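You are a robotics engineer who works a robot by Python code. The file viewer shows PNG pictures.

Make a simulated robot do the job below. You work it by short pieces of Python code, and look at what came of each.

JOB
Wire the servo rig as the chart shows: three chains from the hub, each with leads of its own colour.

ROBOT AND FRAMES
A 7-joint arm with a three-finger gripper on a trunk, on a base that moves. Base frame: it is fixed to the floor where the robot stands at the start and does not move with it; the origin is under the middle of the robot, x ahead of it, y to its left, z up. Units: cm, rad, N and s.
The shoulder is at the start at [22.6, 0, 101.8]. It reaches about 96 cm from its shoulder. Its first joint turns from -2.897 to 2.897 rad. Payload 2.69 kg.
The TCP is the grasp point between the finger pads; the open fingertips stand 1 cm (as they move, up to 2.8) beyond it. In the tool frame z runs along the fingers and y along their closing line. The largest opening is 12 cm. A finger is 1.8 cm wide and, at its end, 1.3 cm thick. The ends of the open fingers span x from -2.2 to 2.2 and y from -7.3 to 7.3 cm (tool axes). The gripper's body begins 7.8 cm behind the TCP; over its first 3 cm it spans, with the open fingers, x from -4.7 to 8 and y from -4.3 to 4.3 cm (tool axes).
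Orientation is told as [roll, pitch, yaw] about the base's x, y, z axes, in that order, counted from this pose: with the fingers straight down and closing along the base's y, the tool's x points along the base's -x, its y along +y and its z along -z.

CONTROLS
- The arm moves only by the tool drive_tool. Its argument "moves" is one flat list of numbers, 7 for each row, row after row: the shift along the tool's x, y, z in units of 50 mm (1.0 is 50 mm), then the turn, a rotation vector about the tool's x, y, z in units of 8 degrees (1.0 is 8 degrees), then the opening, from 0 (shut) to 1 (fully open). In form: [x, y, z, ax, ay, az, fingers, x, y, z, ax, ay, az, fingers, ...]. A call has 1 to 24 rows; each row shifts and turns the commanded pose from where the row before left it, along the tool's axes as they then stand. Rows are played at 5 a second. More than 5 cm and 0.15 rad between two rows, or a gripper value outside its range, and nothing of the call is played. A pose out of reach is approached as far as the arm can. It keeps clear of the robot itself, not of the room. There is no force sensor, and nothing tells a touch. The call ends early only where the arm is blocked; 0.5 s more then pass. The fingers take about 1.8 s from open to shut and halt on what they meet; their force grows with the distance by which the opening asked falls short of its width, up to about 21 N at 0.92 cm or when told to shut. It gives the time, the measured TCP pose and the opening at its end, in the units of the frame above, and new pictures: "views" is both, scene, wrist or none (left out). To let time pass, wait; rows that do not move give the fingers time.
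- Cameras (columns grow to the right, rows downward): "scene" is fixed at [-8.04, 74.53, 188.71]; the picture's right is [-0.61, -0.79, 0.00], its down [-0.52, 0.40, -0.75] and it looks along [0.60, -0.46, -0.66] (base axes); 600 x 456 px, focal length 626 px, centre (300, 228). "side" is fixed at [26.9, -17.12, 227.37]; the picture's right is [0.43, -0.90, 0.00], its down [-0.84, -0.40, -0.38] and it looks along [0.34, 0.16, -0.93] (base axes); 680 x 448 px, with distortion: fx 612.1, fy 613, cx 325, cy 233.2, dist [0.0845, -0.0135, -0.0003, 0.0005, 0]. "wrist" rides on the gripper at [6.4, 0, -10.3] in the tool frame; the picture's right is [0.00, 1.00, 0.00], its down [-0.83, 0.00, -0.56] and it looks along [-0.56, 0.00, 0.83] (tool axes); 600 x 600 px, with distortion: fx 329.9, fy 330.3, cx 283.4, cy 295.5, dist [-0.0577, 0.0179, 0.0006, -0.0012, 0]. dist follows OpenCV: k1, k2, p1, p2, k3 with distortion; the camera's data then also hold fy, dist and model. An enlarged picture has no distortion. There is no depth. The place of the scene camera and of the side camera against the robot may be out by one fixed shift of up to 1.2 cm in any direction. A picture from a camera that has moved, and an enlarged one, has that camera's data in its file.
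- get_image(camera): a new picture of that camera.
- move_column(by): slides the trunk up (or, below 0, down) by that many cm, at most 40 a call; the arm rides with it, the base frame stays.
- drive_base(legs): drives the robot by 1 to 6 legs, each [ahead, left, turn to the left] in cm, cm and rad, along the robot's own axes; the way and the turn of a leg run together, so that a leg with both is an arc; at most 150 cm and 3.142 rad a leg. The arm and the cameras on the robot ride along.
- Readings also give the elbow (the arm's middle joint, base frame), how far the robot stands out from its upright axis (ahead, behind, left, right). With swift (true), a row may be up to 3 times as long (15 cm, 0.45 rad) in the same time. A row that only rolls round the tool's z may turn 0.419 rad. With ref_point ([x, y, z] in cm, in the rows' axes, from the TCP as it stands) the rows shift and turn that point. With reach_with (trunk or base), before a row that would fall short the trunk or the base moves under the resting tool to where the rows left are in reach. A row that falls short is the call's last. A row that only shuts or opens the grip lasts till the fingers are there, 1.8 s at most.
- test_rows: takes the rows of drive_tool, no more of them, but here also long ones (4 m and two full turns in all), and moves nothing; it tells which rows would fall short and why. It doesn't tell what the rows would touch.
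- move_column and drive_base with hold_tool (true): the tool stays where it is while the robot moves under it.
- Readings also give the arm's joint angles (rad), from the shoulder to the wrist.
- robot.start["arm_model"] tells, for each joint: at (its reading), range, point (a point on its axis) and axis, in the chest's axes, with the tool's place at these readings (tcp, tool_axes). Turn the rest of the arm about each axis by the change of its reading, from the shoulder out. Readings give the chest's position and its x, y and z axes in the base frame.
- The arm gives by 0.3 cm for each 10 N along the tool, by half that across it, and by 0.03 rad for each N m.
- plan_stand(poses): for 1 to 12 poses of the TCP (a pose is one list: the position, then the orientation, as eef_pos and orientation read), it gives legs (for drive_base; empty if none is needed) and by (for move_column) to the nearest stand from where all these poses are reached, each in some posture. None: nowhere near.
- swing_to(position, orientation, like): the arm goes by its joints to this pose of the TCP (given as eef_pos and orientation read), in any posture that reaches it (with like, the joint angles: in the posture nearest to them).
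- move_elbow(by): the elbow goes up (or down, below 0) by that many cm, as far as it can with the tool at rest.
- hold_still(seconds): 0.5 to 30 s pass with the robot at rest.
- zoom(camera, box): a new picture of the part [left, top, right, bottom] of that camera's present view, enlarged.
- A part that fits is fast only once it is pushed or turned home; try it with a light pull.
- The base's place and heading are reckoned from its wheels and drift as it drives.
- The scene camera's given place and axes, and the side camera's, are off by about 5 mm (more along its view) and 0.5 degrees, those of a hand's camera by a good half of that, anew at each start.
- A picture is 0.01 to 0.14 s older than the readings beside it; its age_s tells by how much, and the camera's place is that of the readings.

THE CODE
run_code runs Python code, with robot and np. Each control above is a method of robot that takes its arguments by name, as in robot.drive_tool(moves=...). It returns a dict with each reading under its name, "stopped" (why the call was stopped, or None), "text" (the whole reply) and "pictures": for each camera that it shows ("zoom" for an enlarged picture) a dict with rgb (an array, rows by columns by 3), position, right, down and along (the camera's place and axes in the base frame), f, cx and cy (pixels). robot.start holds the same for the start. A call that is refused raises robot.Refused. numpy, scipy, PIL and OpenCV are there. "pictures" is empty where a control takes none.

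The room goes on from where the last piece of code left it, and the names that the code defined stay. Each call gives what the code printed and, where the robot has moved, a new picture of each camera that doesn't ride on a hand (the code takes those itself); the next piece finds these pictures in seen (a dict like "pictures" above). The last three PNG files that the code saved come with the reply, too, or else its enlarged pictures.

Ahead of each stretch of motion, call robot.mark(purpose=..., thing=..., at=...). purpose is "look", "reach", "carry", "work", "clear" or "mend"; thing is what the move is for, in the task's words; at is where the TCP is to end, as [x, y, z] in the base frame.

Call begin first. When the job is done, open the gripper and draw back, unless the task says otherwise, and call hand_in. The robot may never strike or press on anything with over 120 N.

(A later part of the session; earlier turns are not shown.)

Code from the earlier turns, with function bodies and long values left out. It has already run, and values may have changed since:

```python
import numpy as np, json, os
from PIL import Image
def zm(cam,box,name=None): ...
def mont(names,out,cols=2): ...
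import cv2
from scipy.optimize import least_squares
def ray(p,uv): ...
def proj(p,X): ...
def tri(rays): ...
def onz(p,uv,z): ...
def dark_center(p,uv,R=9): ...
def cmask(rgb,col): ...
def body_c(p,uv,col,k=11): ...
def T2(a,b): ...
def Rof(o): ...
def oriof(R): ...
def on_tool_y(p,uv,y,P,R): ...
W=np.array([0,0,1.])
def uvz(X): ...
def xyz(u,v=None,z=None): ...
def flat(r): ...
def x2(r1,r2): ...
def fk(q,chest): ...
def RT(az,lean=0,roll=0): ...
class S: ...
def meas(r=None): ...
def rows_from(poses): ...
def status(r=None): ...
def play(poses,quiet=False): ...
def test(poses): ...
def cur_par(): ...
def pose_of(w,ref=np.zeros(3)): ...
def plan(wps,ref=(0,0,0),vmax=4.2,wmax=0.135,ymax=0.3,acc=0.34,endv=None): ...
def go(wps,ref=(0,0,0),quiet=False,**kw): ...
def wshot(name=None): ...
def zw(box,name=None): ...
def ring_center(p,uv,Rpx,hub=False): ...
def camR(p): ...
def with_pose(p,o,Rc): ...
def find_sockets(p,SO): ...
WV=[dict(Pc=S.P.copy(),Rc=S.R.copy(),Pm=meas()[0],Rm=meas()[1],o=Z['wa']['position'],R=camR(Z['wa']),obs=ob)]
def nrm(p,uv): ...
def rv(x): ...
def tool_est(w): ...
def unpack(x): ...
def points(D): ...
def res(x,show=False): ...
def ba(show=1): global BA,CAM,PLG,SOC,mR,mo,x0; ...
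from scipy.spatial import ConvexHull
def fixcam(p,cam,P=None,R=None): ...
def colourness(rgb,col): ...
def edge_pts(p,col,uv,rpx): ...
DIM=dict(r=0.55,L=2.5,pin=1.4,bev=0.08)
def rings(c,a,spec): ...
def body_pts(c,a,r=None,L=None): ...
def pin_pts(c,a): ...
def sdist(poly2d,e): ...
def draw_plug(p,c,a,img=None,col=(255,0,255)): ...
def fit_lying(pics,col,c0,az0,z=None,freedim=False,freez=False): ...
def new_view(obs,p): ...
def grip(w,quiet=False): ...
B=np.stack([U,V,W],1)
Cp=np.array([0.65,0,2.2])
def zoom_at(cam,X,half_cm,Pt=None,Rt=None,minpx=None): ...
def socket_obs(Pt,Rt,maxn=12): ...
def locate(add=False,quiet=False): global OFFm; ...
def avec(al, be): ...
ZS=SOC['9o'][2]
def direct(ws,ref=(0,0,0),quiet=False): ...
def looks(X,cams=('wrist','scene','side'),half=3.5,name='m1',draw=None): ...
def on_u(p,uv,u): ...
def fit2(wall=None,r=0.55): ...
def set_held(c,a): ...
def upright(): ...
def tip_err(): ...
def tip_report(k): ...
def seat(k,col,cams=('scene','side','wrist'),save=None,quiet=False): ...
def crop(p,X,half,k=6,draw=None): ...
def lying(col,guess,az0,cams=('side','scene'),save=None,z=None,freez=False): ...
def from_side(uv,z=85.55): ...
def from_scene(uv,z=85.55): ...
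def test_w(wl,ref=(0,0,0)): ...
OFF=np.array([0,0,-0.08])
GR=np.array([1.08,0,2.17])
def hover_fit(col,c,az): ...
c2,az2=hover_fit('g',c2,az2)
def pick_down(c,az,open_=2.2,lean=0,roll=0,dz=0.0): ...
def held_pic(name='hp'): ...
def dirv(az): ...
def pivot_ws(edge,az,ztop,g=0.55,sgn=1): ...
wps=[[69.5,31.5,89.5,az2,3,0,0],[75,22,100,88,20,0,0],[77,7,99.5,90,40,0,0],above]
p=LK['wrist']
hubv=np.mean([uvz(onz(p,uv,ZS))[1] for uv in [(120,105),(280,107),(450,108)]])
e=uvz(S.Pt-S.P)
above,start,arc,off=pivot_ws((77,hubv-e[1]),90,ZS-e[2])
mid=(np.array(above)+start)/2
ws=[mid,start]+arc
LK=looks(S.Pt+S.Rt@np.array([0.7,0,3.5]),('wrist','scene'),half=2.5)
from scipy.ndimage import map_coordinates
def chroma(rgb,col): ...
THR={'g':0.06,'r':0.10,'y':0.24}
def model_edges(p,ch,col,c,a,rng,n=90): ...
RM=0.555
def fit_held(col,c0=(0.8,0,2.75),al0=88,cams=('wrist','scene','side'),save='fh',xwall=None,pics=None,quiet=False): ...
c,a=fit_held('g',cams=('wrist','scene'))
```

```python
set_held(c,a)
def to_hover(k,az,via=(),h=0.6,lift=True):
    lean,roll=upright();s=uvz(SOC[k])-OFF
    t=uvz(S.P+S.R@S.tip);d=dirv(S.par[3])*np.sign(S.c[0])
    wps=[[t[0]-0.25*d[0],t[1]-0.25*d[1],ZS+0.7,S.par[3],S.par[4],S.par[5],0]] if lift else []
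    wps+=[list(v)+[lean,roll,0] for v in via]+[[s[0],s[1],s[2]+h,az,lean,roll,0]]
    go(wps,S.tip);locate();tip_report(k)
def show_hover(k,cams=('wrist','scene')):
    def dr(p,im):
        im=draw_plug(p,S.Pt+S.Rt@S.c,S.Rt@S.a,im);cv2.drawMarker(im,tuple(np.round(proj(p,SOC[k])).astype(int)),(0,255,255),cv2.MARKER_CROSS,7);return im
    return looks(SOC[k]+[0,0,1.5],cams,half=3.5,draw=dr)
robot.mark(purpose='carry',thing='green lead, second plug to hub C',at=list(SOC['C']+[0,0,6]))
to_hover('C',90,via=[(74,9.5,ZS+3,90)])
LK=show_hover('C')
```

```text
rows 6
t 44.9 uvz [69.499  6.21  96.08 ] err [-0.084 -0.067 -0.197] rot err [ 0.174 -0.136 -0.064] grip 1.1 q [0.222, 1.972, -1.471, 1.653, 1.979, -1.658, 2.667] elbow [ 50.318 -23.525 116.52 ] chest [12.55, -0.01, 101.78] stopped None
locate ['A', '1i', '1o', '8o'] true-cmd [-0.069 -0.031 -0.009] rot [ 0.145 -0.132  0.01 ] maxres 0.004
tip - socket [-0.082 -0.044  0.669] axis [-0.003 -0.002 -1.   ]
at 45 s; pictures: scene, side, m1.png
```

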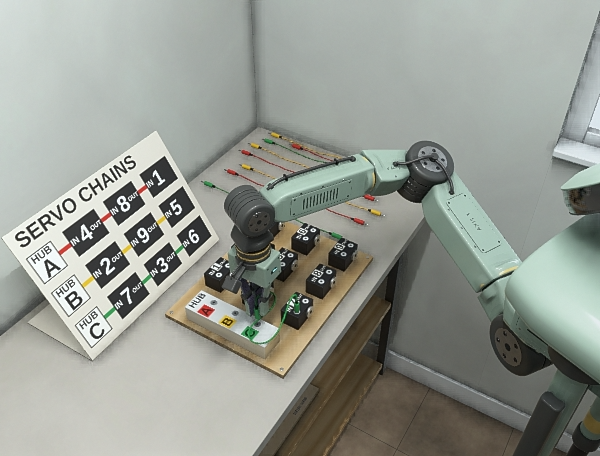

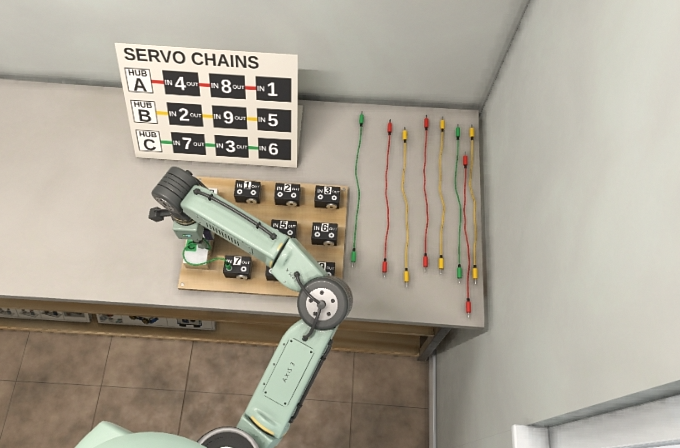

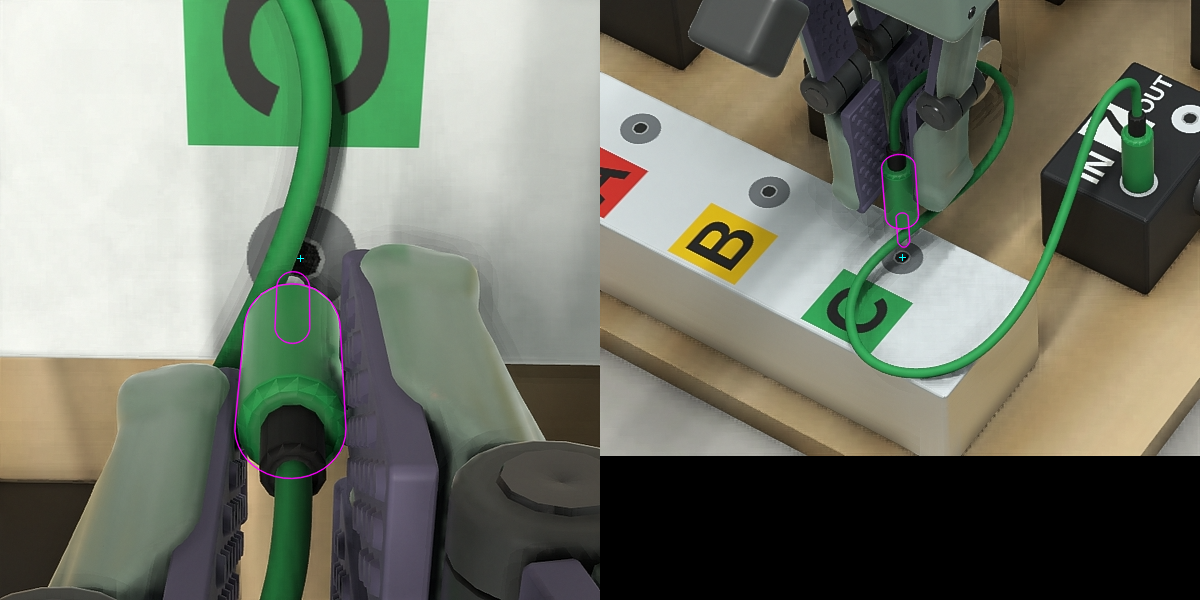

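```python
robot.mark(purpose='work',thing='green lead: push its slack off hub C',at=list(SOC['C']+[0,0,5.6]))
lean,roll=upright();e=tip_err();s=uvz(SOC['C'])-e
direct([[s[0]+du,s[1]+dv,s[2]+h,90,lean,roll,0] for du,dv,h in [(0.25,0,0.2),(-0.4,0,0.12),(-1.3,0,0.12),(-2.0,0,0.12),(-2.0,0,0.15),(-1.2,0,0.3),(-0.4,0,0.4),(0,0,0.4)]],S.tip)
locate();tip_report('C');LK=show_hover('C')
```

```text
t 46.8 uvz [69.443  6.231 95.77 ] err [-0.203 -0.08  -0.236] rot err [ 0.087  0.111 -0.014] grip 1.1 q [0.223, 1.96, -1.468, 1.66, 1.963, -1.656, 2.672] elbow [ 50.65  -23.749 115.71 ] chest [12.56, -0.01, 101.78] stopped None
locate ['A', '1i', '1o', '8o'] true-cmd [-0.001 -0.057 -0.089] rot [ 0.053  0.038 -0.011] maxres 0.005
tip - socket [ 0.076 -0.01   0.323] axis [ 0.002  0.003 -1.   ]
at 47 s; pictures: scene, side, m1.png
```

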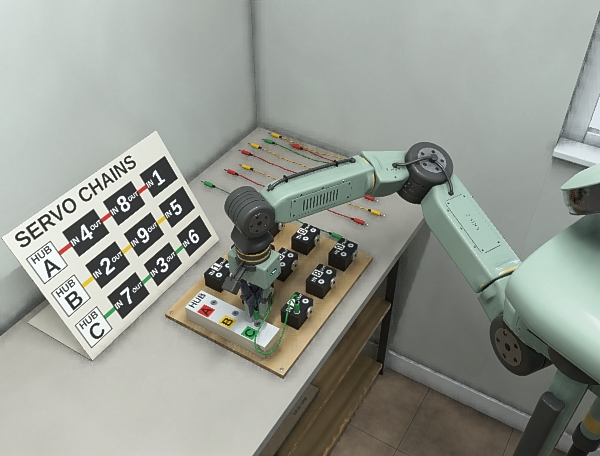

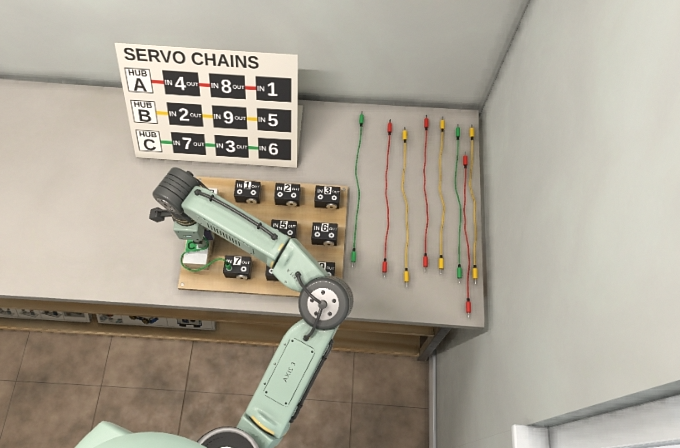

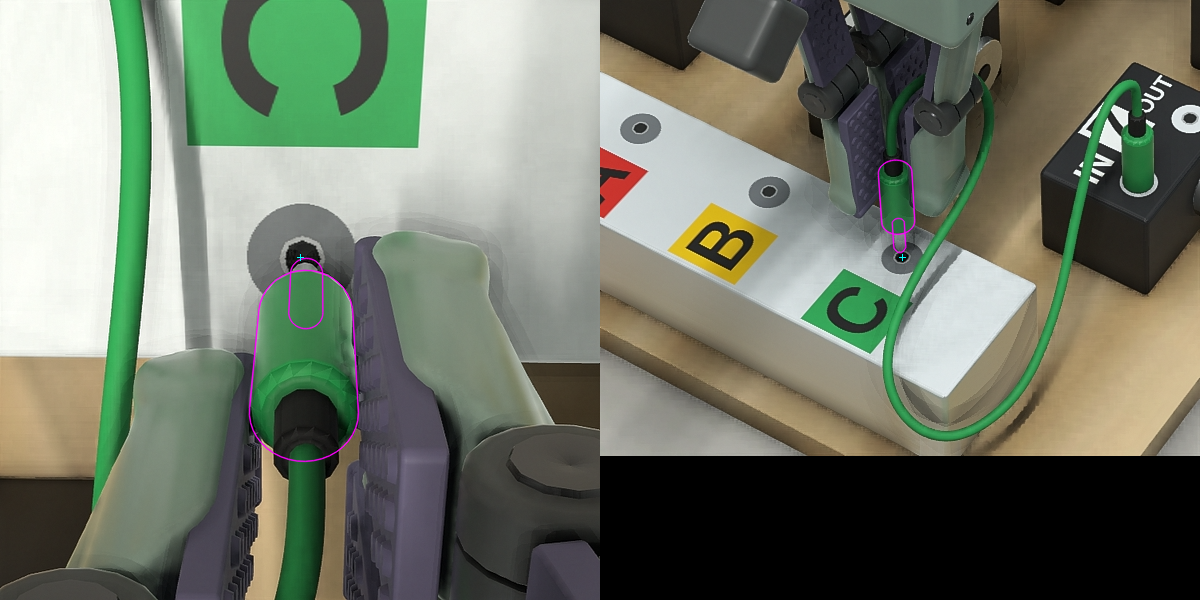

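```python
def insert(k,col,thing,corr=(0,0),deep=2.0):
    lean,roll=upright();e=tip_err();s=uvz(SOC[k])-e;s[:2]+=corr;az=S.par[3]
    h0=(S.Pt+S.Rt@S.tip-SOC[k])[2]
    S.ins=dict(s=s,az=az,lean=lean,roll=roll,k=k,e=e)
    robot.mark(purpose='work',thing=thing,at=list(SOC[k]+[0,0,4.0]))
    hs=[h for h in (0.7,0.25,-0.1,-0.55,-1.1,-1.6) if h<h0]+[-deep]
    direct([[s[0],s[1],s[2]+h,az,lean,roll,0] for h in hs],S.tip,quiet=True);S.ins['h']=-deep
    locate();tip_report(k)
    S.ins['lag']=(S.Pt-S.P)[2]-e[2];print('lag',round(S.ins['lag'],2))
    return fit_held(col,S.c,np.degrees(np.arctan2(S.a[2],S.a[0])),cams=('wrist','scene'))
def pull(amount=0.17):
    I=S.ins;s=I['s'];z0=S.Pt[2];h=I['h']+I['lag']+amount
    direct([[s[0],s[1],s[2]+hh,I['az'],I['lean'],I['roll'],0] for hh in (I['h']+I['lag'],h)],S.tip,quiet=True)
    locate(quiet=True);print('pull: hand rose',round(S.Pt[2]-z0,3),'lag',round((S.Pt-S.P)[2]-I['e'][2],2))
    return S.Pt[2]-z0
c_,a_=insert('C','g','green lead: plug into hub C',corr=(0.02,0))
print('shoulder over socket',uvz(S.Pt+S.Rt@(c_+a_*1.3)-SOC['C']))
if S.ins['lag']>0.3 and (S.Pt+S.Rt@(c_+a_*1.3)-SOC['C'])[2]<0.2: pull()
```

```text
locate ['B', 'A', '8i', '1i', '1o', '5o', '8o'] true-cmd [-0.029 -0.075  0.417] rot [-0.213  0.102  0.031] maxres 0.005
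tip - socket [ 0.018 -0.012 -1.494] axis [ 0.005  0.001 -1.   ]
lag 0.51
held c [ 0.827 -0.006  2.663] alpha,beta [89.6  0.5] tip [0.845 0.016 5.363] n [78, 82] med 0.033
shoulder over socket [ 0.016 -0.04  -0.079]
pull: hand rose 0.023 lag -0.15
at 49 s; pictures: scene, side, fh.png
```

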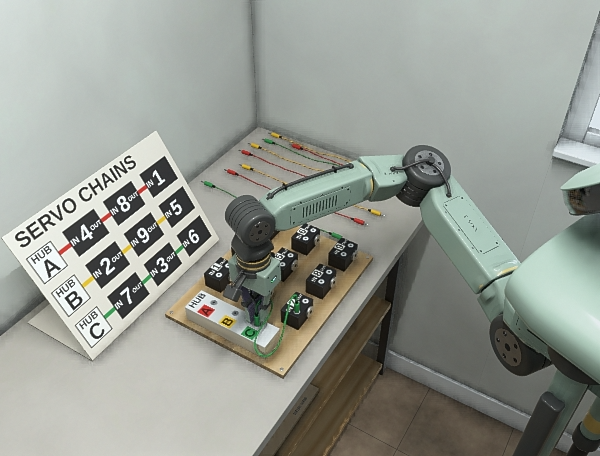

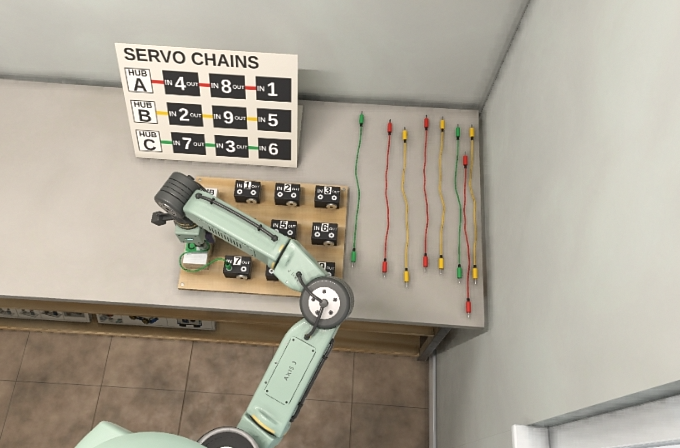

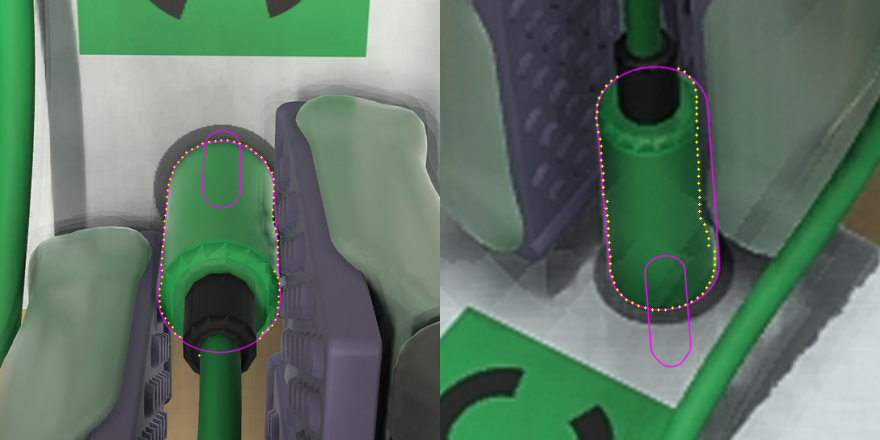

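```python
def release(thing,open_=2.2):
    robot.mark(purpose='clear',thing=thing,at=list(S.P+[0,0,7]))
    grip(open_,True)
def up_wp(dz=6.5,ref=GR):
    t=uvz(S.P+S.R@ref);return [t[0],t[1],t[2]+dz,S.par[3],0,0,S.par[6]]
def reach(c,az,thing,via=(),open_=2.2,h=89.0,lean=0,roll=0):
    robot.mark(purpose='reach',thing=thing,at=list(c+[0,0,2.2]))
    cu=uvz(c)
    wps=[up_wp()]+[list(v)+[0,0,open_] if len(v)==4 else list(v) for v in via]+[[cu[0],cu[1],h,az,lean,roll,open_]]
    poses,_=plan(wps,GR,wmax=0.148)
    t=test(poses if len(poses)<=24 else poses[len(poses)%2-1::-2][::-1] if False else poses[::-2][::-1])
    if 'every row' not in t: raise RuntimeError(t)
    go(wps,GR,wmax=0.148)
ba(0)
c1,az1=lying('r',PLG['R1n'],180,z=85.554)
release('green lead in hub C')
reach(c1,az1,'red lead, first plug',via=[(69,-15,101,140),(uvz(c1)[0],-33,96,175)])
c1,az1=hover_fit('r',c1,az1)
def seatpic(ks,name='seat',cam='scene'):
    ims=[]
    for k in ks:
        X=SOC[k]+[0,0,1.3];p=fixcam(zoom_at(cam,X,2,S.Pt,S.Rt),cam,S.Pt,S.Rt)
        ims.append(cv2.resize(crop(p,X,2.2,3,lambda q,im:draw_plug(q,X,-W,im)),(330,330),interpolation=cv2.INTER_AREA))
    n=len(ims);cols=min(n,5);ims+=[np.zeros_like(ims[0])]*(-n%cols)
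    Image.fromarray(np.concatenate([np.concatenate(ims[i:i+cols],1) for i in range(0,len(ims),cols)],0)).save(name+'.png')
seatpic(['C','7i'])
```

```text
sc 0.0010008120524489593
hub [ 0.005  0.001 -0.007]
zp 85.55916957183808
side [-0.237  0.255 -0.623  0.002  0.005  0.003]
scene [ 0.151  0.001 -0.439 -0.001 -0.    -0.002]
mount [ 0.058 -0.055  0.237 -0.004 -0.001 -0.008]
fing [0.891 2.63  0.993]
views [[ 0.001 -0.036 -0.039 -0.001 -0.001 -0.002]
 [ 0.028  0.001 -0.015  0.001 -0.    -0.001]
 [-0.051  0.075 -0.01  -0.001 -0.     0.001]
 [ 0.03  -0.023  0.016  0.     0.     0.001]
 [-0.046  0.006  0.027  0.    -0.001  0.   ]
 [ 0.081  0.025 -0.024  0.001 -0.    -0.   ]
 [-0.036 -0.043  0.055  0.    -0.     0.   ]]
7i [64.51   0.049 90.2  ] theta 21.047768649387145 G2n [ 61.301 -34.924  85.559]
plug [ 69.033 -36.826  85.554] az 178.0 med res 0.033 
rows 16
t 53.5 uvz [ 69.955 -36.87   90.9  ] err [-0.158 -0.005 -0.27 ] rot err [-0.286  0.057 -0.035] grip 2.17 q [0.915, 1.735, -1.426, 1.47, 1.726, -1.731, 0.246] elbow [ 34.558 -41.086 107.99 ] chest [12.56, -0.01, 101.76] stopped None
locate ['6o'] true-cmd [-0.102 -0.024 -0.243] rot [ 0.171  0.053 -0.11 ] maxres 0.002
plug [ 69.119 -36.727  85.554] az 179.3 med res 0.026 
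wrist - fixed [0.086 0.099 0.   ] 1.3373692061781526
at 54 s; pictures: scene, side, hv.png, seat.png
```

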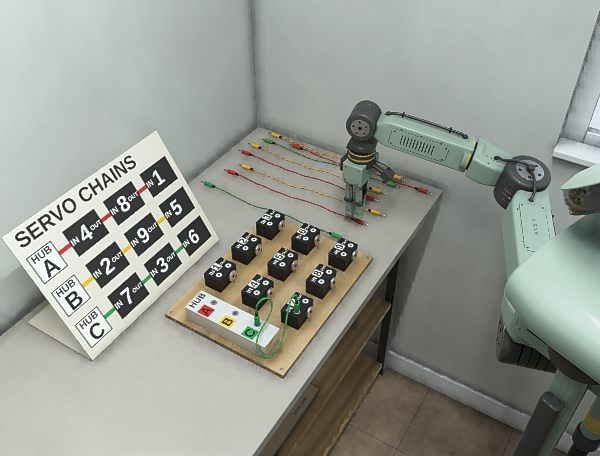

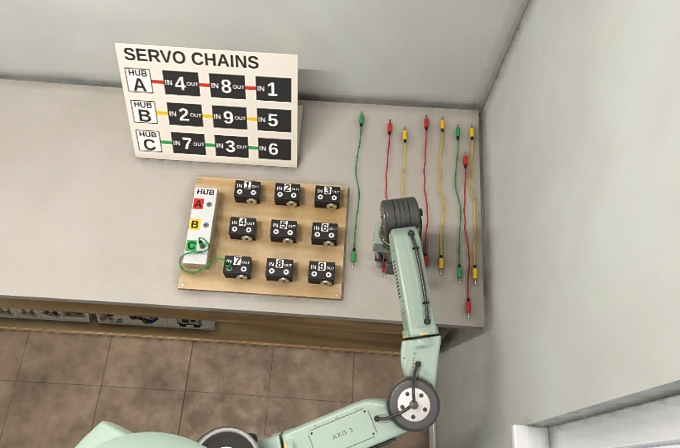

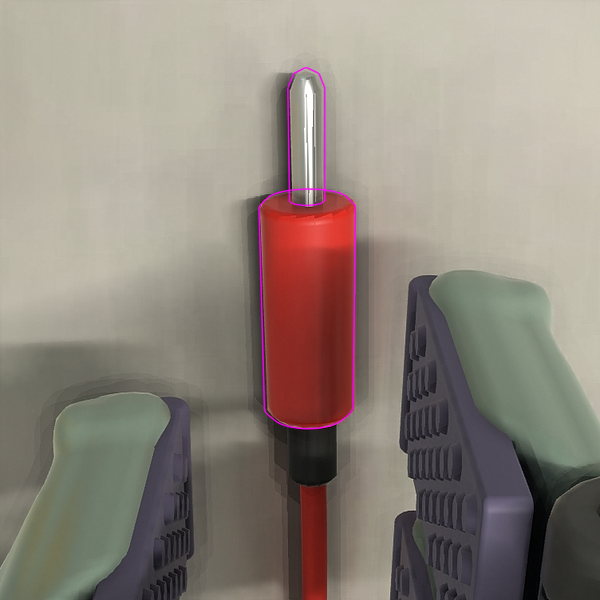

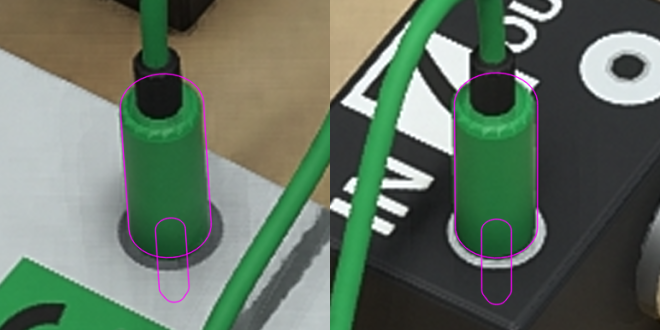

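```python
DIM['L']=2.58
def refine_lying(pics,col,c,az,z=85.555,freez=False,pitch=False):
    chs=[chroma(p['rgb'],col) for p in pics];x=np.r_[c[:2],np.radians(az),z,0];xi=x.copy()
    def mk(x): return np.array([x[0],x[1],x[3] if freez else z]),B@np.array([np.cos(x[2])*np.cos(x[4]),np.sin(x[2])*np.cos(x[4]),np.sin(x[4])])
    for rng,fs in ((0.25,0.06),(0.12,0.03),(0.07,0.015)):
        c,a=mk(x);E=[model_edges(p,ch,col,c,a,rng) for p,ch in zip(pics,chs)]
        def f(x):
            pts=body_pts(*mk(x),RM)
            return np.concatenate([sdist(proj(p,pts),e)*((c-p['position'])@p['along'])/p['f'] for p,e in zip(pics,E) if len(e)>=12]+[(x-xi)*[.02,.02,.02,.02,0.02 if pitch else 50]])
        x=least_squares(f,x,loss='cauchy' ,f_scale=fs).x if pitch else np.r_[least_squares(lambda y:f(np.r_[y,0]),x[:4],loss='cauchy',f_scale=fs).x,0]
    c,a=mk(x);print('plug',uvz(c),'az',round(np.degrees(x[2]),1),'pitch',round(np.degrees(x[4]),1),'n',[len(e) for e in E],'med',np.median(np.abs(f(x))).round(3))
    return c,a,np.degrees(x[2])
import io,contextlib
def lying(col,guess,az0,cams=('side','scene'),save=None,z=85.555,freez=False,pitch=False):
    pics=[]
    for cam in cams:
        p=zoom_at(cam,guess,3.5,S.Pt,S.Rt)
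        if p is not None: pics.append(fixcam(p,cam,S.Pt,S.Rt))
    with contextlib.redirect_stdout(io.StringIO()): c,a,az=fit_lying(pics,col,guess,az0,z=z)
    az=az0+(az-az0+90)%180-90
    c,a,az=refine_lying(pics,col,c,az,z,freez,pitch)
    if save:
        ims=[]
        for p in pics:
            s=p['f']/((c-p['position'])@p['along'])
            ims.append(cv2.resize(crop(p,c,4,max(1,55/s),lambda q,im:draw_plug(q,c,a,im)),(440,440),interpolation=cv2.INTER_AREA))
        Image.fromarray(np.concatenate(ims,1)).save(save+'.png')
    return c,az
def hover_fit(col,c,az,z=85.555):
    locate()
    c1,az1=lying(col,c,az,('wrist',),save='hv',z=z)
    print('wrist - fixed',uvz(c1-c),round(az1-az,1))
    return c1,az1
def pick_down(c,az,open_=2.2,lean=0,roll=0,dz=0.0,ref=None):
    ref=GR if ref is None else ref
    e=uvz((S.Pt+S.Rt@ref)-(S.P+S.R@ref));e[2]=max(e[2],-0.15);cu=uvz(c)-e
    go([[cu[0],cu[1],cu[2]+dz,az,lean,roll,open_]],ref,quiet=True)
    grip(0)
c1,az1=hover_fit('r',c1,az1);os.remove('hv.png')
pick_down(c1,az1);held_pic()
```

```text
locate ['6o'] true-cmd [-0.102 -0.024 -0.243] rot [ 0.171  0.053 -0.11 ] maxres 0.002
plug [ 69.116 -36.712  85.555] az 179.2 pitch 0.0 n [85] med 0.016
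wrist - fixed [-0.003  0.016  0.001] -0.1
t 55.3 uvz [ 70.097 -36.667  87.8  ] err [-0.203  0.026 -0.075] rot err [-0.115 -0.     0.186] grip 1.1 q [0.916, 1.703, -1.466, 1.496, 1.696, -1.684, 0.243] elbow [ 34.571 -41.359 106.71 ] chest [12.51, -0.1, 101.66] stopped None
at 55 s; pictures: scene, side, hp.png
```

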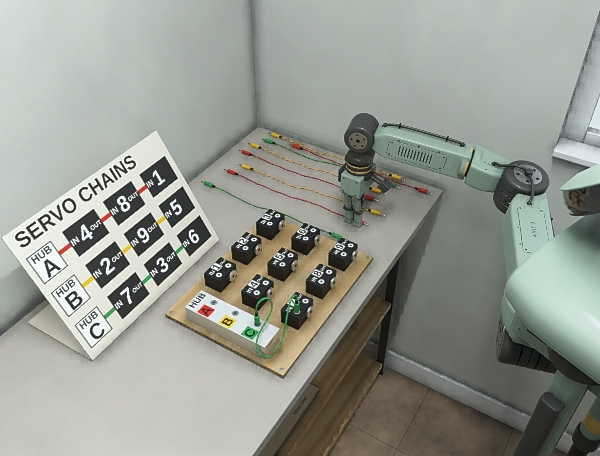

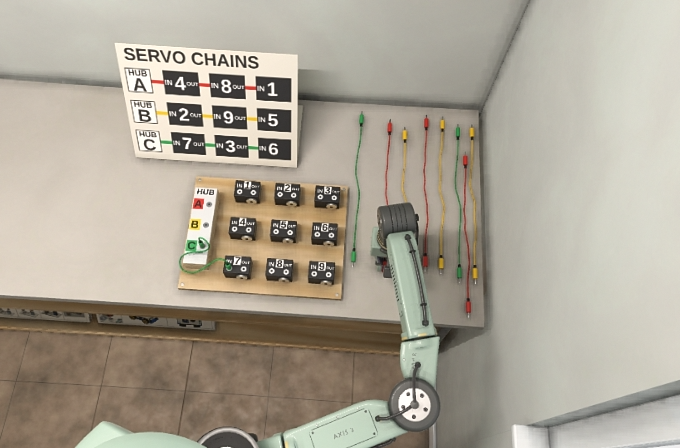

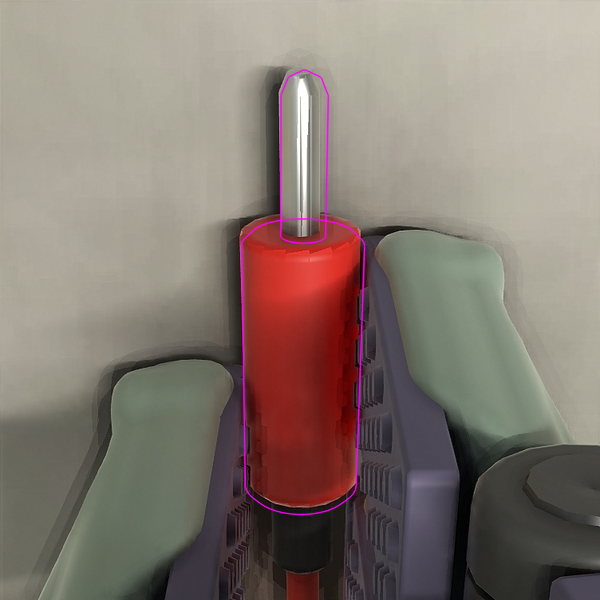

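```python
def pivot_ws(edge,az,ztop,g=0.55,sgn=1,L0=38):
    d=dirv(az)*sgn;e=np.array(edge,float);z0=ztop-0.72
    def w(dist,z,lean): return [*(e-d*dist),z,az,lean*sgn,0,0]
    p0=np.radians(90-L0)
    above=w(g+2.9*np.sin(p0)+0.35,ztop+4.0,L0);start=w(g+2.9*np.sin(p0)+0.3,z0+2.9*np.cos(p0),L0)
    arc=[w(g+2.9*np.sin(np.radians(psi)),z0+2.9*np.cos(np.radians(psi)),L0-dl) for psi,dl in [(90-L0-3,0),(38,1),(27,3),(16,6),(7,10),(1,16)]]
    n=int(np.ceil((L0-16)/7.5));arc+=[w(g,z0+2.9,l) for l in np.linspace(L0-16,0,n+1)[1:]]
    return above,start,arc
def carry_to_wall(edge,az,via,thing,L0=38,sgn=1,ztop=None,stop_above=False):
    ztop=ZS if ztop is None else ztop
    above,start,arc=pivot_ws(edge,az,ztop-OFF[2],L0=L0,sgn=sgn);ref=Cp*[sgn,1,1]
    S.wall=dict(edge=np.array(edge),az=az,sgn=sgn,L0=L0,ztop=ztop,thing=thing)
    robot.mark(purpose='carry',thing=thing,at=list(xyz(start[:3])+[0,0,2]))
    t=uvz(S.P+S.R@ref)
    wps=[[t[0],t[1],t[2]+3,S.par[3],S.par[4]+2*sgn,S.par[5],0]]+[list(v)+[0,0] if len(v)==5 else list(v) for v in via]+[above]+([] if stop_above else [start])
    poses,_=plan(wps,ref,wmax=0.145)
    allp=poses[::-2][::-1]+[pose_of(np.array(w,float),ref) for w in ([start]+arc)[::3]]
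    tt=test(allp[-24:])
    if 'every row' not in tt: raise RuntimeError(tt)
    go(wps,ref,wmax=0.145);locate()
def swing(col,fit=True,cams=('wrist',)):
    Wl=S.wall;sgn=Wl['sgn'];ref=Cp*[sgn,1,1];d=dirv(Wl['az'])*sgn
    e=uvz((S.Pt+S.Rt@ref)-(S.P+S.R@ref));e=0.5*e+0.5*OFF
    above,start,arc=pivot_ws(Wl['edge']-e[:2],Wl['az'],Wl['ztop']-e[2],L0=Wl['L0'],sgn=sgn)
    robot.mark(purpose='work',thing=Wl['thing']+': swing it upright in the fingers',at=list(xyz(arc[-1][:3])+[0,0,2.2]))
    t=uvz(S.P+S.R@ref);pre=[]
    if t[2]>start[2]+1: pre=[(np.array(above)*0.6+0.4*np.array(start)),np.array(above)*0.15+0.85*np.array(start),start]
    direct(pre+arc,ref);locate()
    xw=S.Rt.T@(xyz(*(Wl['edge']-0.31*d),Wl['ztop']-0.6)-S.Pt);print('pin by wall',xw)
    if fit:
        fit_held(col,(0.8*sgn,0,2.7),90-2*sgn,cams=cams,save=None)
        c,a=fit_held(col,(0.8*sgn,0,2.7),90-2*sgn,xwall=(xw[0],xw[2]),pics=S.pics);set_held(c,a)
W9=(uvz(SOC['9o'])[0]+3.09,-21.6)
carry_to_wall(W9,180,[(69,-36.5,102,180,12),(68.5,-35,110.5,180,22),(70,-26,103,180,34)],'red lead, first plug to servo 8 IN')
swing('r')
```

```text
rows 14
t 58.6 uvz [ 69.838 -21.416  93.5  ] err [-0.053  0.184  0.01 ] rot err [-0.007  0.299  0.065] grip 1.1 q [1.122, 1.663, -1.309, 2.22, 1.344, -1.244, 0.799] elbow [ 27.386 -43.629 105.86 ] chest [12.51, -0.1, 101.65] stopped None
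locate ['5i', '5o', '9i', '9o', '6i', '2i', '1i', '1o'] true-cmd [-0.02  -0.026  0.045] rot [-0.132  0.352 -0.064] maxres 1.431
t 60.9 uvz [ 68.756 -21.557  94.41 ] err [-0.06   0.032 -0.201] rot err [-0.229  0.115 -0.147] grip 1.1 q [0.81, 1.838, -1.377, 1.723, 1.873, -1.714, 0.593] elbow [ 37.275 -38.51  112.23 ] chest [12.53, -0.1, 101.64] stopped None
locate ['9i', '9o', '8i', '8o', '5i', '5o', '3i', '1i', '1o'] true-cmd [ 0.002 -0.029 -0.047] rot [-0.309  0.173 -0.081] maxres 0.004
pin by wall [ 0.894 -0.008  4.956]
held c [ 0.704 -0.005  2.952] alpha,beta [88.3  0.1] tip [ 0.784 -0.001  5.651] n [77] med 0.02
held c [ 0.72  -0.006  2.916] alpha,beta [88.5  0.1] tip [0.793 0.    5.615] n [78] med 0.021
at 61 s; pictures: scene, side, fh.png
```

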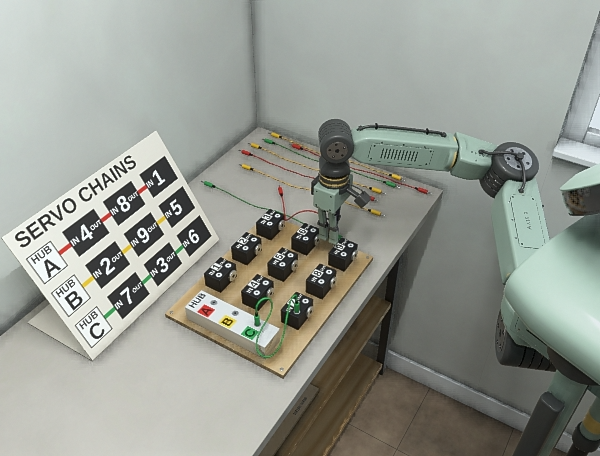

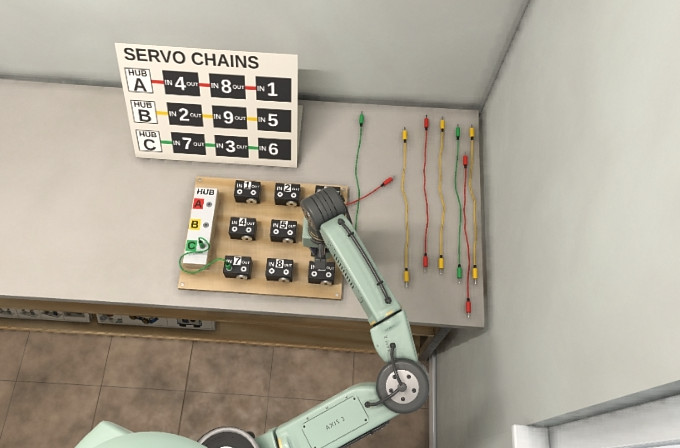

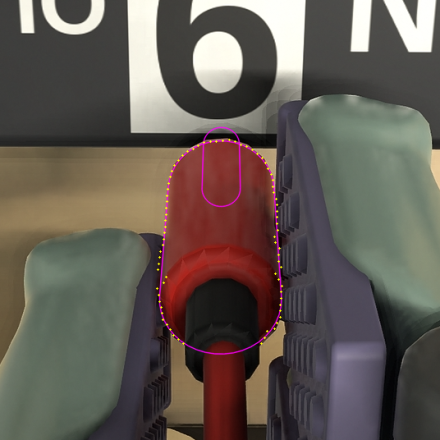

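```python
def locate(add=False,quiet=False):
    P0,R0_=S.P+OFF,S.R
    obs,last=socket_obs(P0,R0_)
    def f(x):
        P=P0+x[:3];R=R0_@rv(x[3:]);o=P+R@mo;Rc=R@mR;r=[]
        for p,k,c in obs:
            d=Rc.T@(SOC[k]-o);r.extend((d[:2]/d[2]-nrm(p,c))*d[2]/0.012)
        return np.r_[r,x[:3]/[0.1,0.1,0.15],x[3:]/0.004]
    while True:
        x=least_squares(f,np.zeros(6),loss='soft_l1',f_scale=2).x
        rr=np.abs(f(x)[:2*len(obs)]*0.012).reshape(-1,2).max(1) if obs else np.zeros(0)
        if len(obs) and rr.max()>0.06: obs.pop(int(rr.argmax()))
        else: break
    P=P0+x[:3];R=R0_@rv(x[3:])
    if not quiet: print('locate',[k for _,k,_ in obs],'true-cmd',uvz(P-S.P),'rot',np.degrees(x[3:]),'maxres',rr.max().round(3) if len(obs) else None)
    if add and len(obs)>=3: WV.append(new_view(obs,last))
    S.Pt,S.Rt=P,R;S.nobs=len(obs)
    return P,R
RM=0.547
def wall_blend(c,a,xw,wgt=0.65):
    xm=c[0]+a[0]*(xw[2]-c[2])/a[2];dx=wgt*(xw[0]-xm)
    r=c+a*1.0-mo;r=r/np.linalg.norm(r)
    k=dx/(r[0]-a[0]/a[2]*r[2]);c=c+r*k
    print('mono x',round(xm,3),'wall x',round(xw[0],3),'-> c',c,'tip',c+a*2.7);return c,a
def measure_swung(col,cams=('wrist',)):
    Wl=S.wall;sgn=Wl['sgn'];d=dirv(Wl['az'])*sgn
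    xw=S.Rt.T@(xyz(*(Wl['edge']-0.31*d),Wl['ztop']-0.6)-S.Pt)
    c,a=fit_held(col,(0.8*sgn,0,2.7),90-2*sgn,cams=cams)
    set_held(*wall_blend(c,a,xw,0.65 if len(cams)==1 else 0.25))
measure_swung('r')
robot.mark(purpose='carry',thing='red lead, first plug to servo 8 IN',at=list(SOC['8i']+[0,0,6]))
to_hover('8i',135,via=[(66.5,-16,ZS+2.0,158)],h=0.5)
c,a=fit_held('r',S.c,88,cams=('wrist','scene'))
LK=show_hover('8i')
```

```text
held c [ 0.808 -0.006  2.726] alpha,beta [89.1  0.1] tip [ 0.85  -0.001  5.426] n [77] med 0.02
mono x 0.842 wall x 0.894 -> c [ 0.84  -0.007  2.647] tip [ 0.882 -0.001  5.347]
rows 9
t 63.2 uvz [ 65.156 -10.559  96.   ] err [ 0.064 -0.075 -0.142] rot err [ 0.086  0.203 -0.107] grip 1.1 q [0.709, 1.936, -1.347, 1.908, 1.976, -1.658, 1.672] elbow [ 39.996 -36.032 115.48 ] chest [12.68, -0.07, 102.03] stopped None
locate ['7o', '4i', '9i', '4o', '9o', '6o', '1o', '2i', '3o'] true-cmd [ 0.031 -0.03   0.066] rot [ 0.05   0.202 -0.155] maxres 0.004
tip - socket [ 0.013 -0.021  0.649] axis [-0.005 -0.004 -1.   ]
held c [ 0.831 -0.016  2.678] alpha,beta [89.4  0. ] tip [ 0.857 -0.015  5.378] n [77, 45] med 0.027
at 63 s; pictures: scene, side, fh.png, m1.png
```

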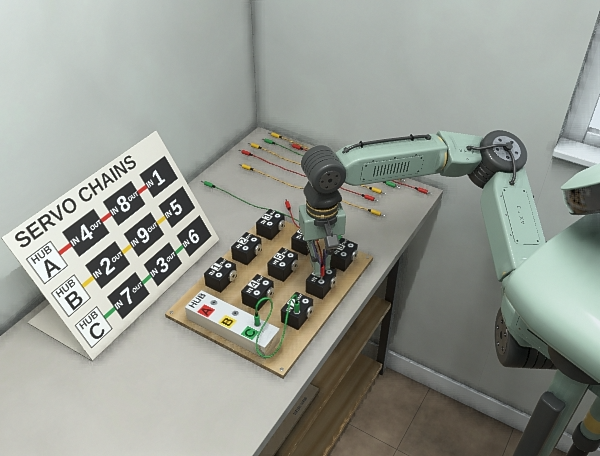

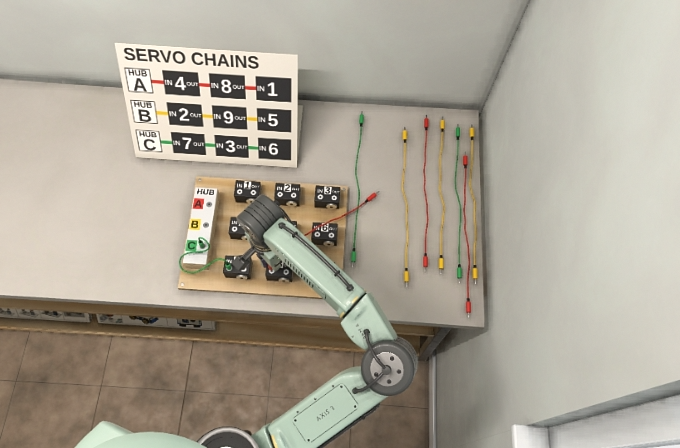

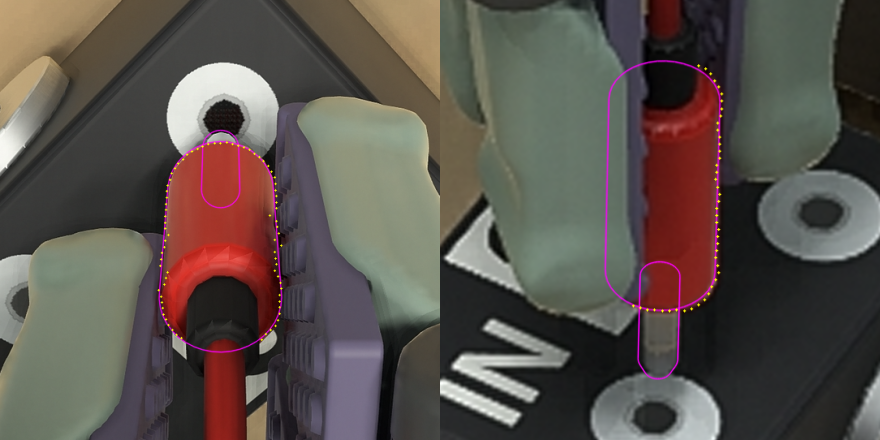

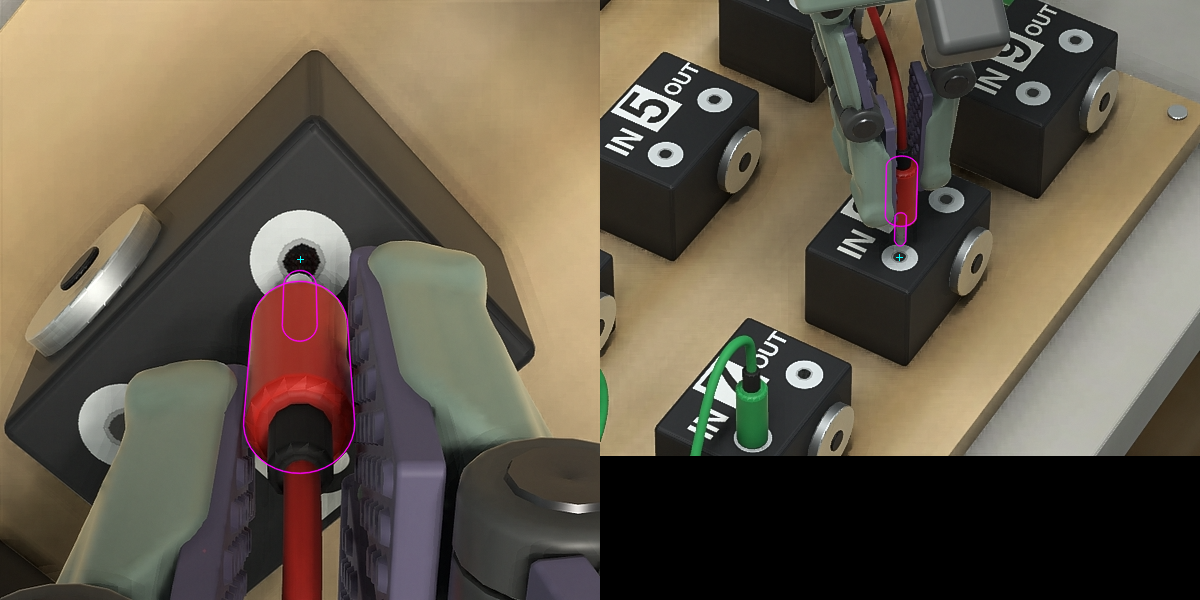

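```python
def plug_in(k,col,thing,corr=(0,0),cams=('wrist','scene')):
    lean,roll=upright();e=tip_err();s=uvz(SOC[k])-e;s[:2]+=corr;az=S.par[3];deep=2.0
    h0=(S.Pt+S.Rt@S.tip-SOC[k])[2]
    S.ins=dict(s=s,az=az,lean=lean,roll=roll,k=k,e=e,h=-deep)
    robot.mark(purpose='work',thing=thing,at=list(SOC[k]+[0,0,4.0]))
    hs=[h for h in (0.7,0.2,-0.2,-0.8,-1.45) if h<h0-0.1]+[-deep]
    direct([[s[0],s[1],s[2]+h,az,lean,roll,0] for h in hs],S.tip,quiet=True)
    locate();tip_report(k)
    S.ins['lag']=lag=(S.Pt+S.Rt@S.tip-S.P-S.R@S.tip)[2]-e[2]
    c,a=fit_held(col,S.c,np.degrees(np.arctan2(S.a[2],S.a[0])),cams=cams)
    sh=uvz(S.Pt+S.Rt@(c+a*1.3)-SOC[k]);print('lag',round(lag,2),'shoulder over socket',sh)
    if lag>0.3 and sh[2]<0.3 and np.abs(sh[:2]).max()<0.25: return pull()<0.08
    print('NOT SURE');return False
print(plug_in('8i','r','red lead: plug into servo 8 IN'))
c2,az2=lying('r',from_side((372,196)),300,save='m1',freez=True,pitch=True)
```

```text
locate ['7o', '4i', '4o', '9i', '2i', '9o', '6o', '1o'] true-cmd [-0.03  -0.007  0.656] rot [-0.371 -0.092 -0.067] maxres 0.004
tip - socket [-0.013  0.032 -1.413] axis [ 0.009  0.002 -1.   ]
held c [ 0.822 -0.006  2.652] alpha,beta [90.6  0.4] tip [0.795 0.014 5.352] n [78, 43] med 0.017
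lag 0.59 shoulder over socket [ 0.016 -0.001 -0.018]
pull: hand rose 0.003 lag -0.17
True
plug [ 87.617 -32.832  85.597] az 313.8 pitch -1.6 n [90, 80] med 0.018
at 65 s; pictures: scene, side, fh.png, m1.png
```

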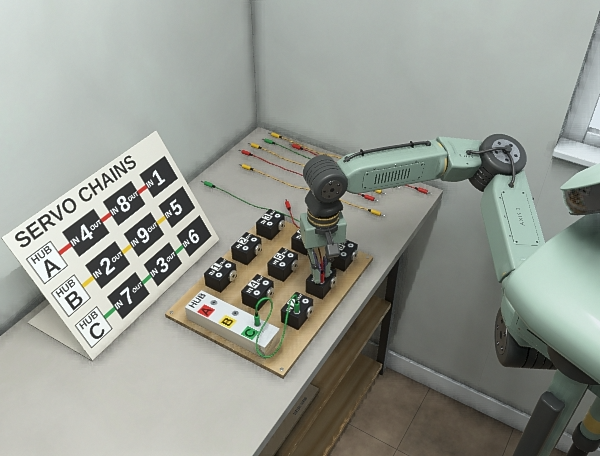

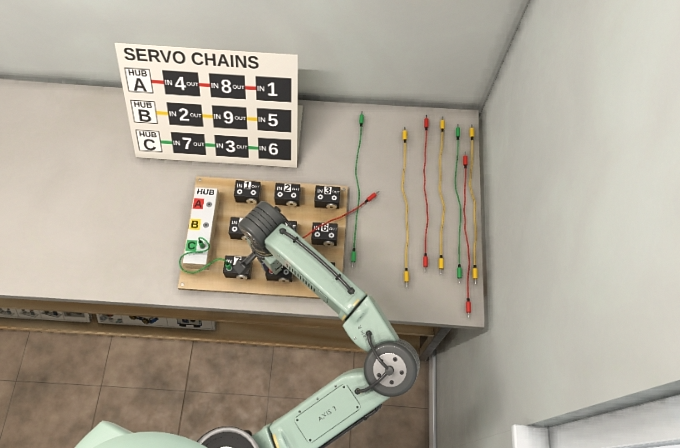

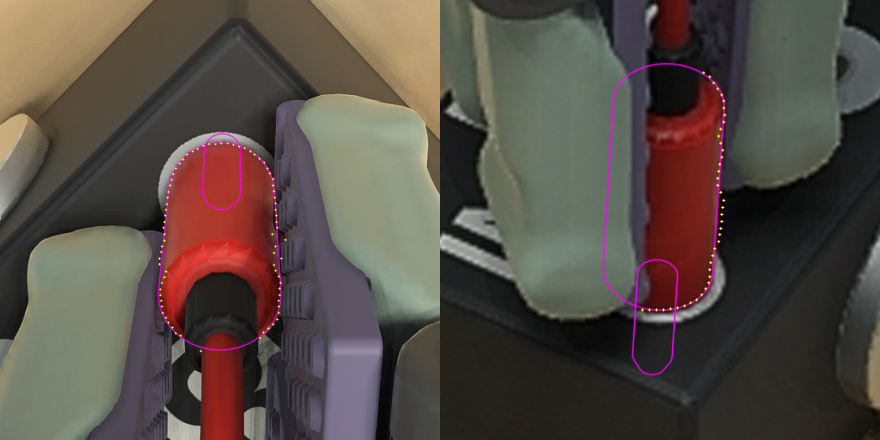

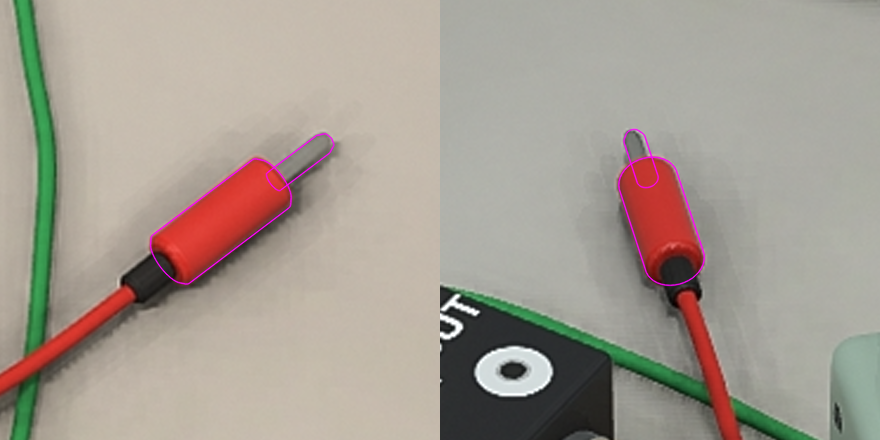

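```python
release('red lead in servo 8 IN')
reach(c2,az2,'red lead, second plug',via=[(76,-22,102,220),(uvz(c2)[0]-1,uvz(c2)[1]+1,95,295)],open_=1.7)
c2,az2=hover_fit('r',c2,az2)
seatpic(['8i'])
```

```text
rows 25
t 71.9 uvz [ 86.775 -31.867  91.16 ] err [-0.095  0.185 -0.01 ] rot err [-0.114 -0.172  0.149] grip 1.67 q [0.265, 1.728, -1.452, 0.564, 1.555, -1.77, -2.393] elbow [ 51.82  -26.332 107.55 ] chest [12.63, 0.08, 101.66] stopped None
locate ['6o'] true-cmd [-0.045  0.012  0.149] rot [-0.024 -0.117 -0.022] maxres 0.001
plug [ 87.689 -32.779  85.555] az 314.7 pitch 0.0 n [85] med 0.012
wrist - fixed [ 0.072  0.053 -0.042] 0.9
at 72 s; pictures: scene, side, hv.png, seat.png
```

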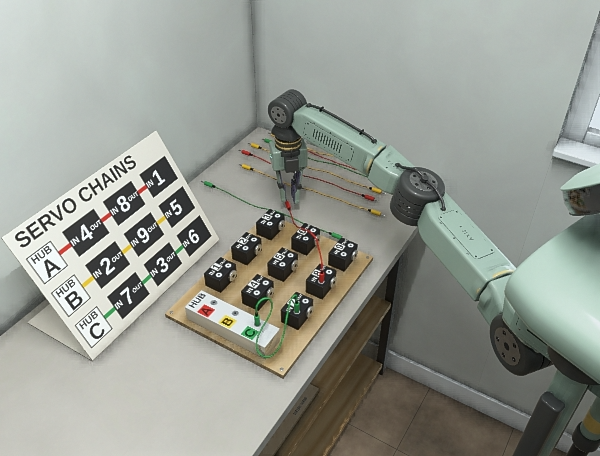

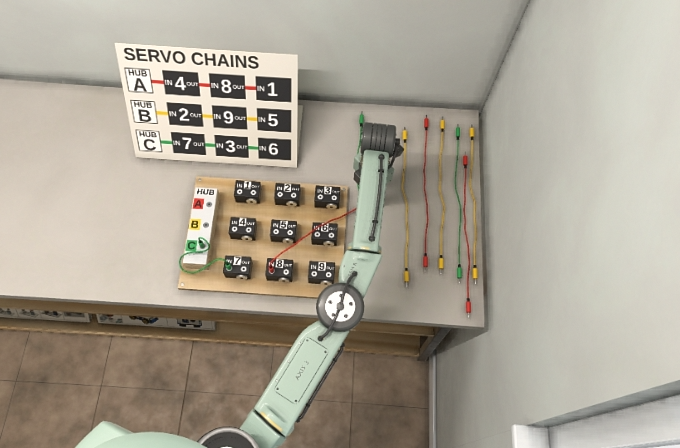

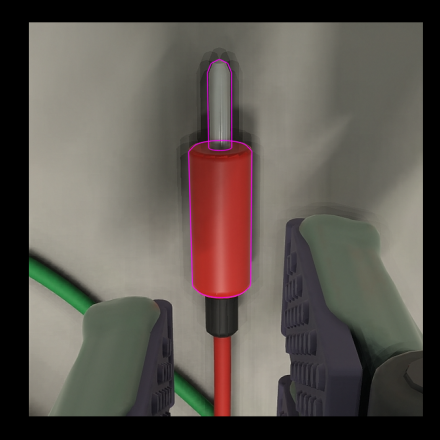

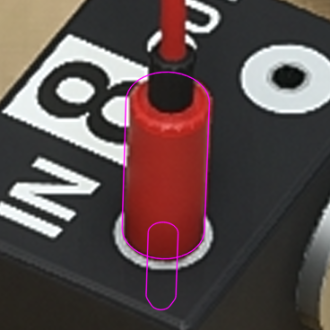

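```python
pick_down(c2,az2,open_=1.7);held_pic()
```

```text
t 73.7 uvz [ 86.88  -31.983  87.72 ] err [-0.099  0.044  0.142] rot err [-0.057  0.115  0.126] grip 1.06 q [0.297, 1.672, -1.447, 0.632, 1.527, -1.726, -2.379] elbow [ 51.535 -27.24  105.78 ] chest [12.5, 0.08, 101.66] stopped None
at 74 s; pictures: scene, side, hp.png
```

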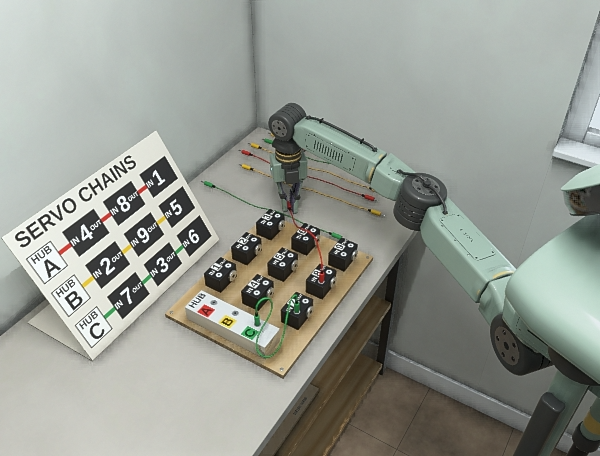

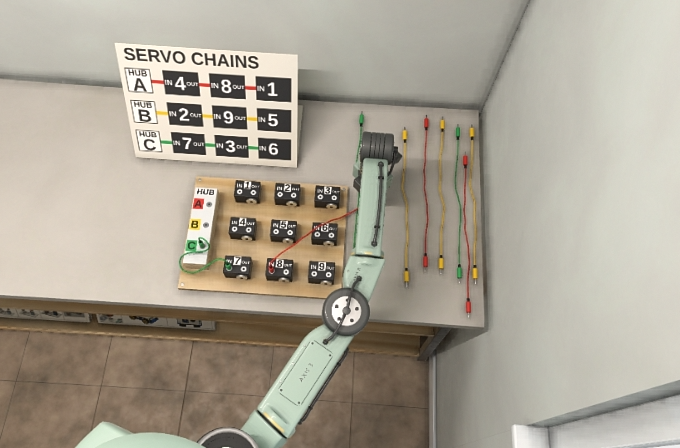

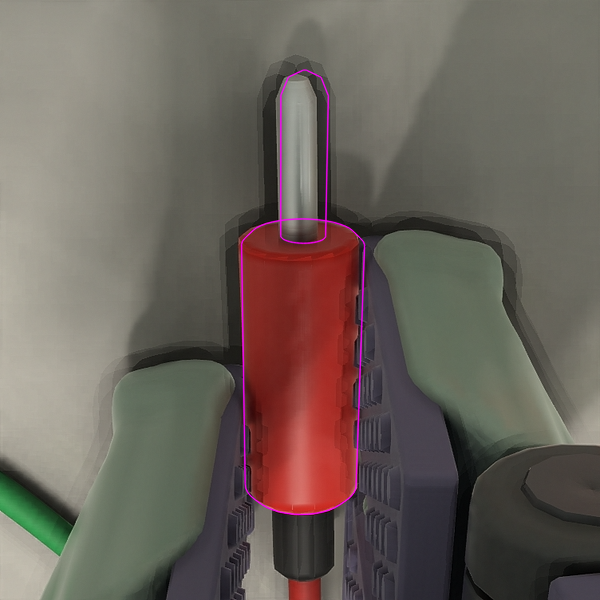

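```python
W4L=(76.0,uvz(SOC['4i'])[1]+1.32)
carry_to_wall(W4L,270,[(82,-26,101,305,10),(75,-12,114,285,28),(72,3,111,272,36),(73,7,101,270,38)],'red lead, second plug to servo 4 OUT',stop_above=True)
LK=looks(xyz(71,-3,92),('wrist','scene','side'),half=14)
```

```text
rows 20
t 78.1 uvz [75.944  3.857 96.26 ] err [-0.056  0.146 -0.165] rot err [-0.006 -0.159 -0.08 ] grip 1.06 q [0.456, 1.679, -1.346, 1.548, 2.159, -1.335, -0.824] elbow [ 47.992 -31.823 106.4  ] chest [12.6, 0.07, 101.52] stopped None
locate ['4i', '1i', 'A'] true-cmd [-0.051  0.086 -0.171] rot [-0.157  0.01  -0.082] maxres 0.005
at 78 s; pictures: scene, side, m1.png
```

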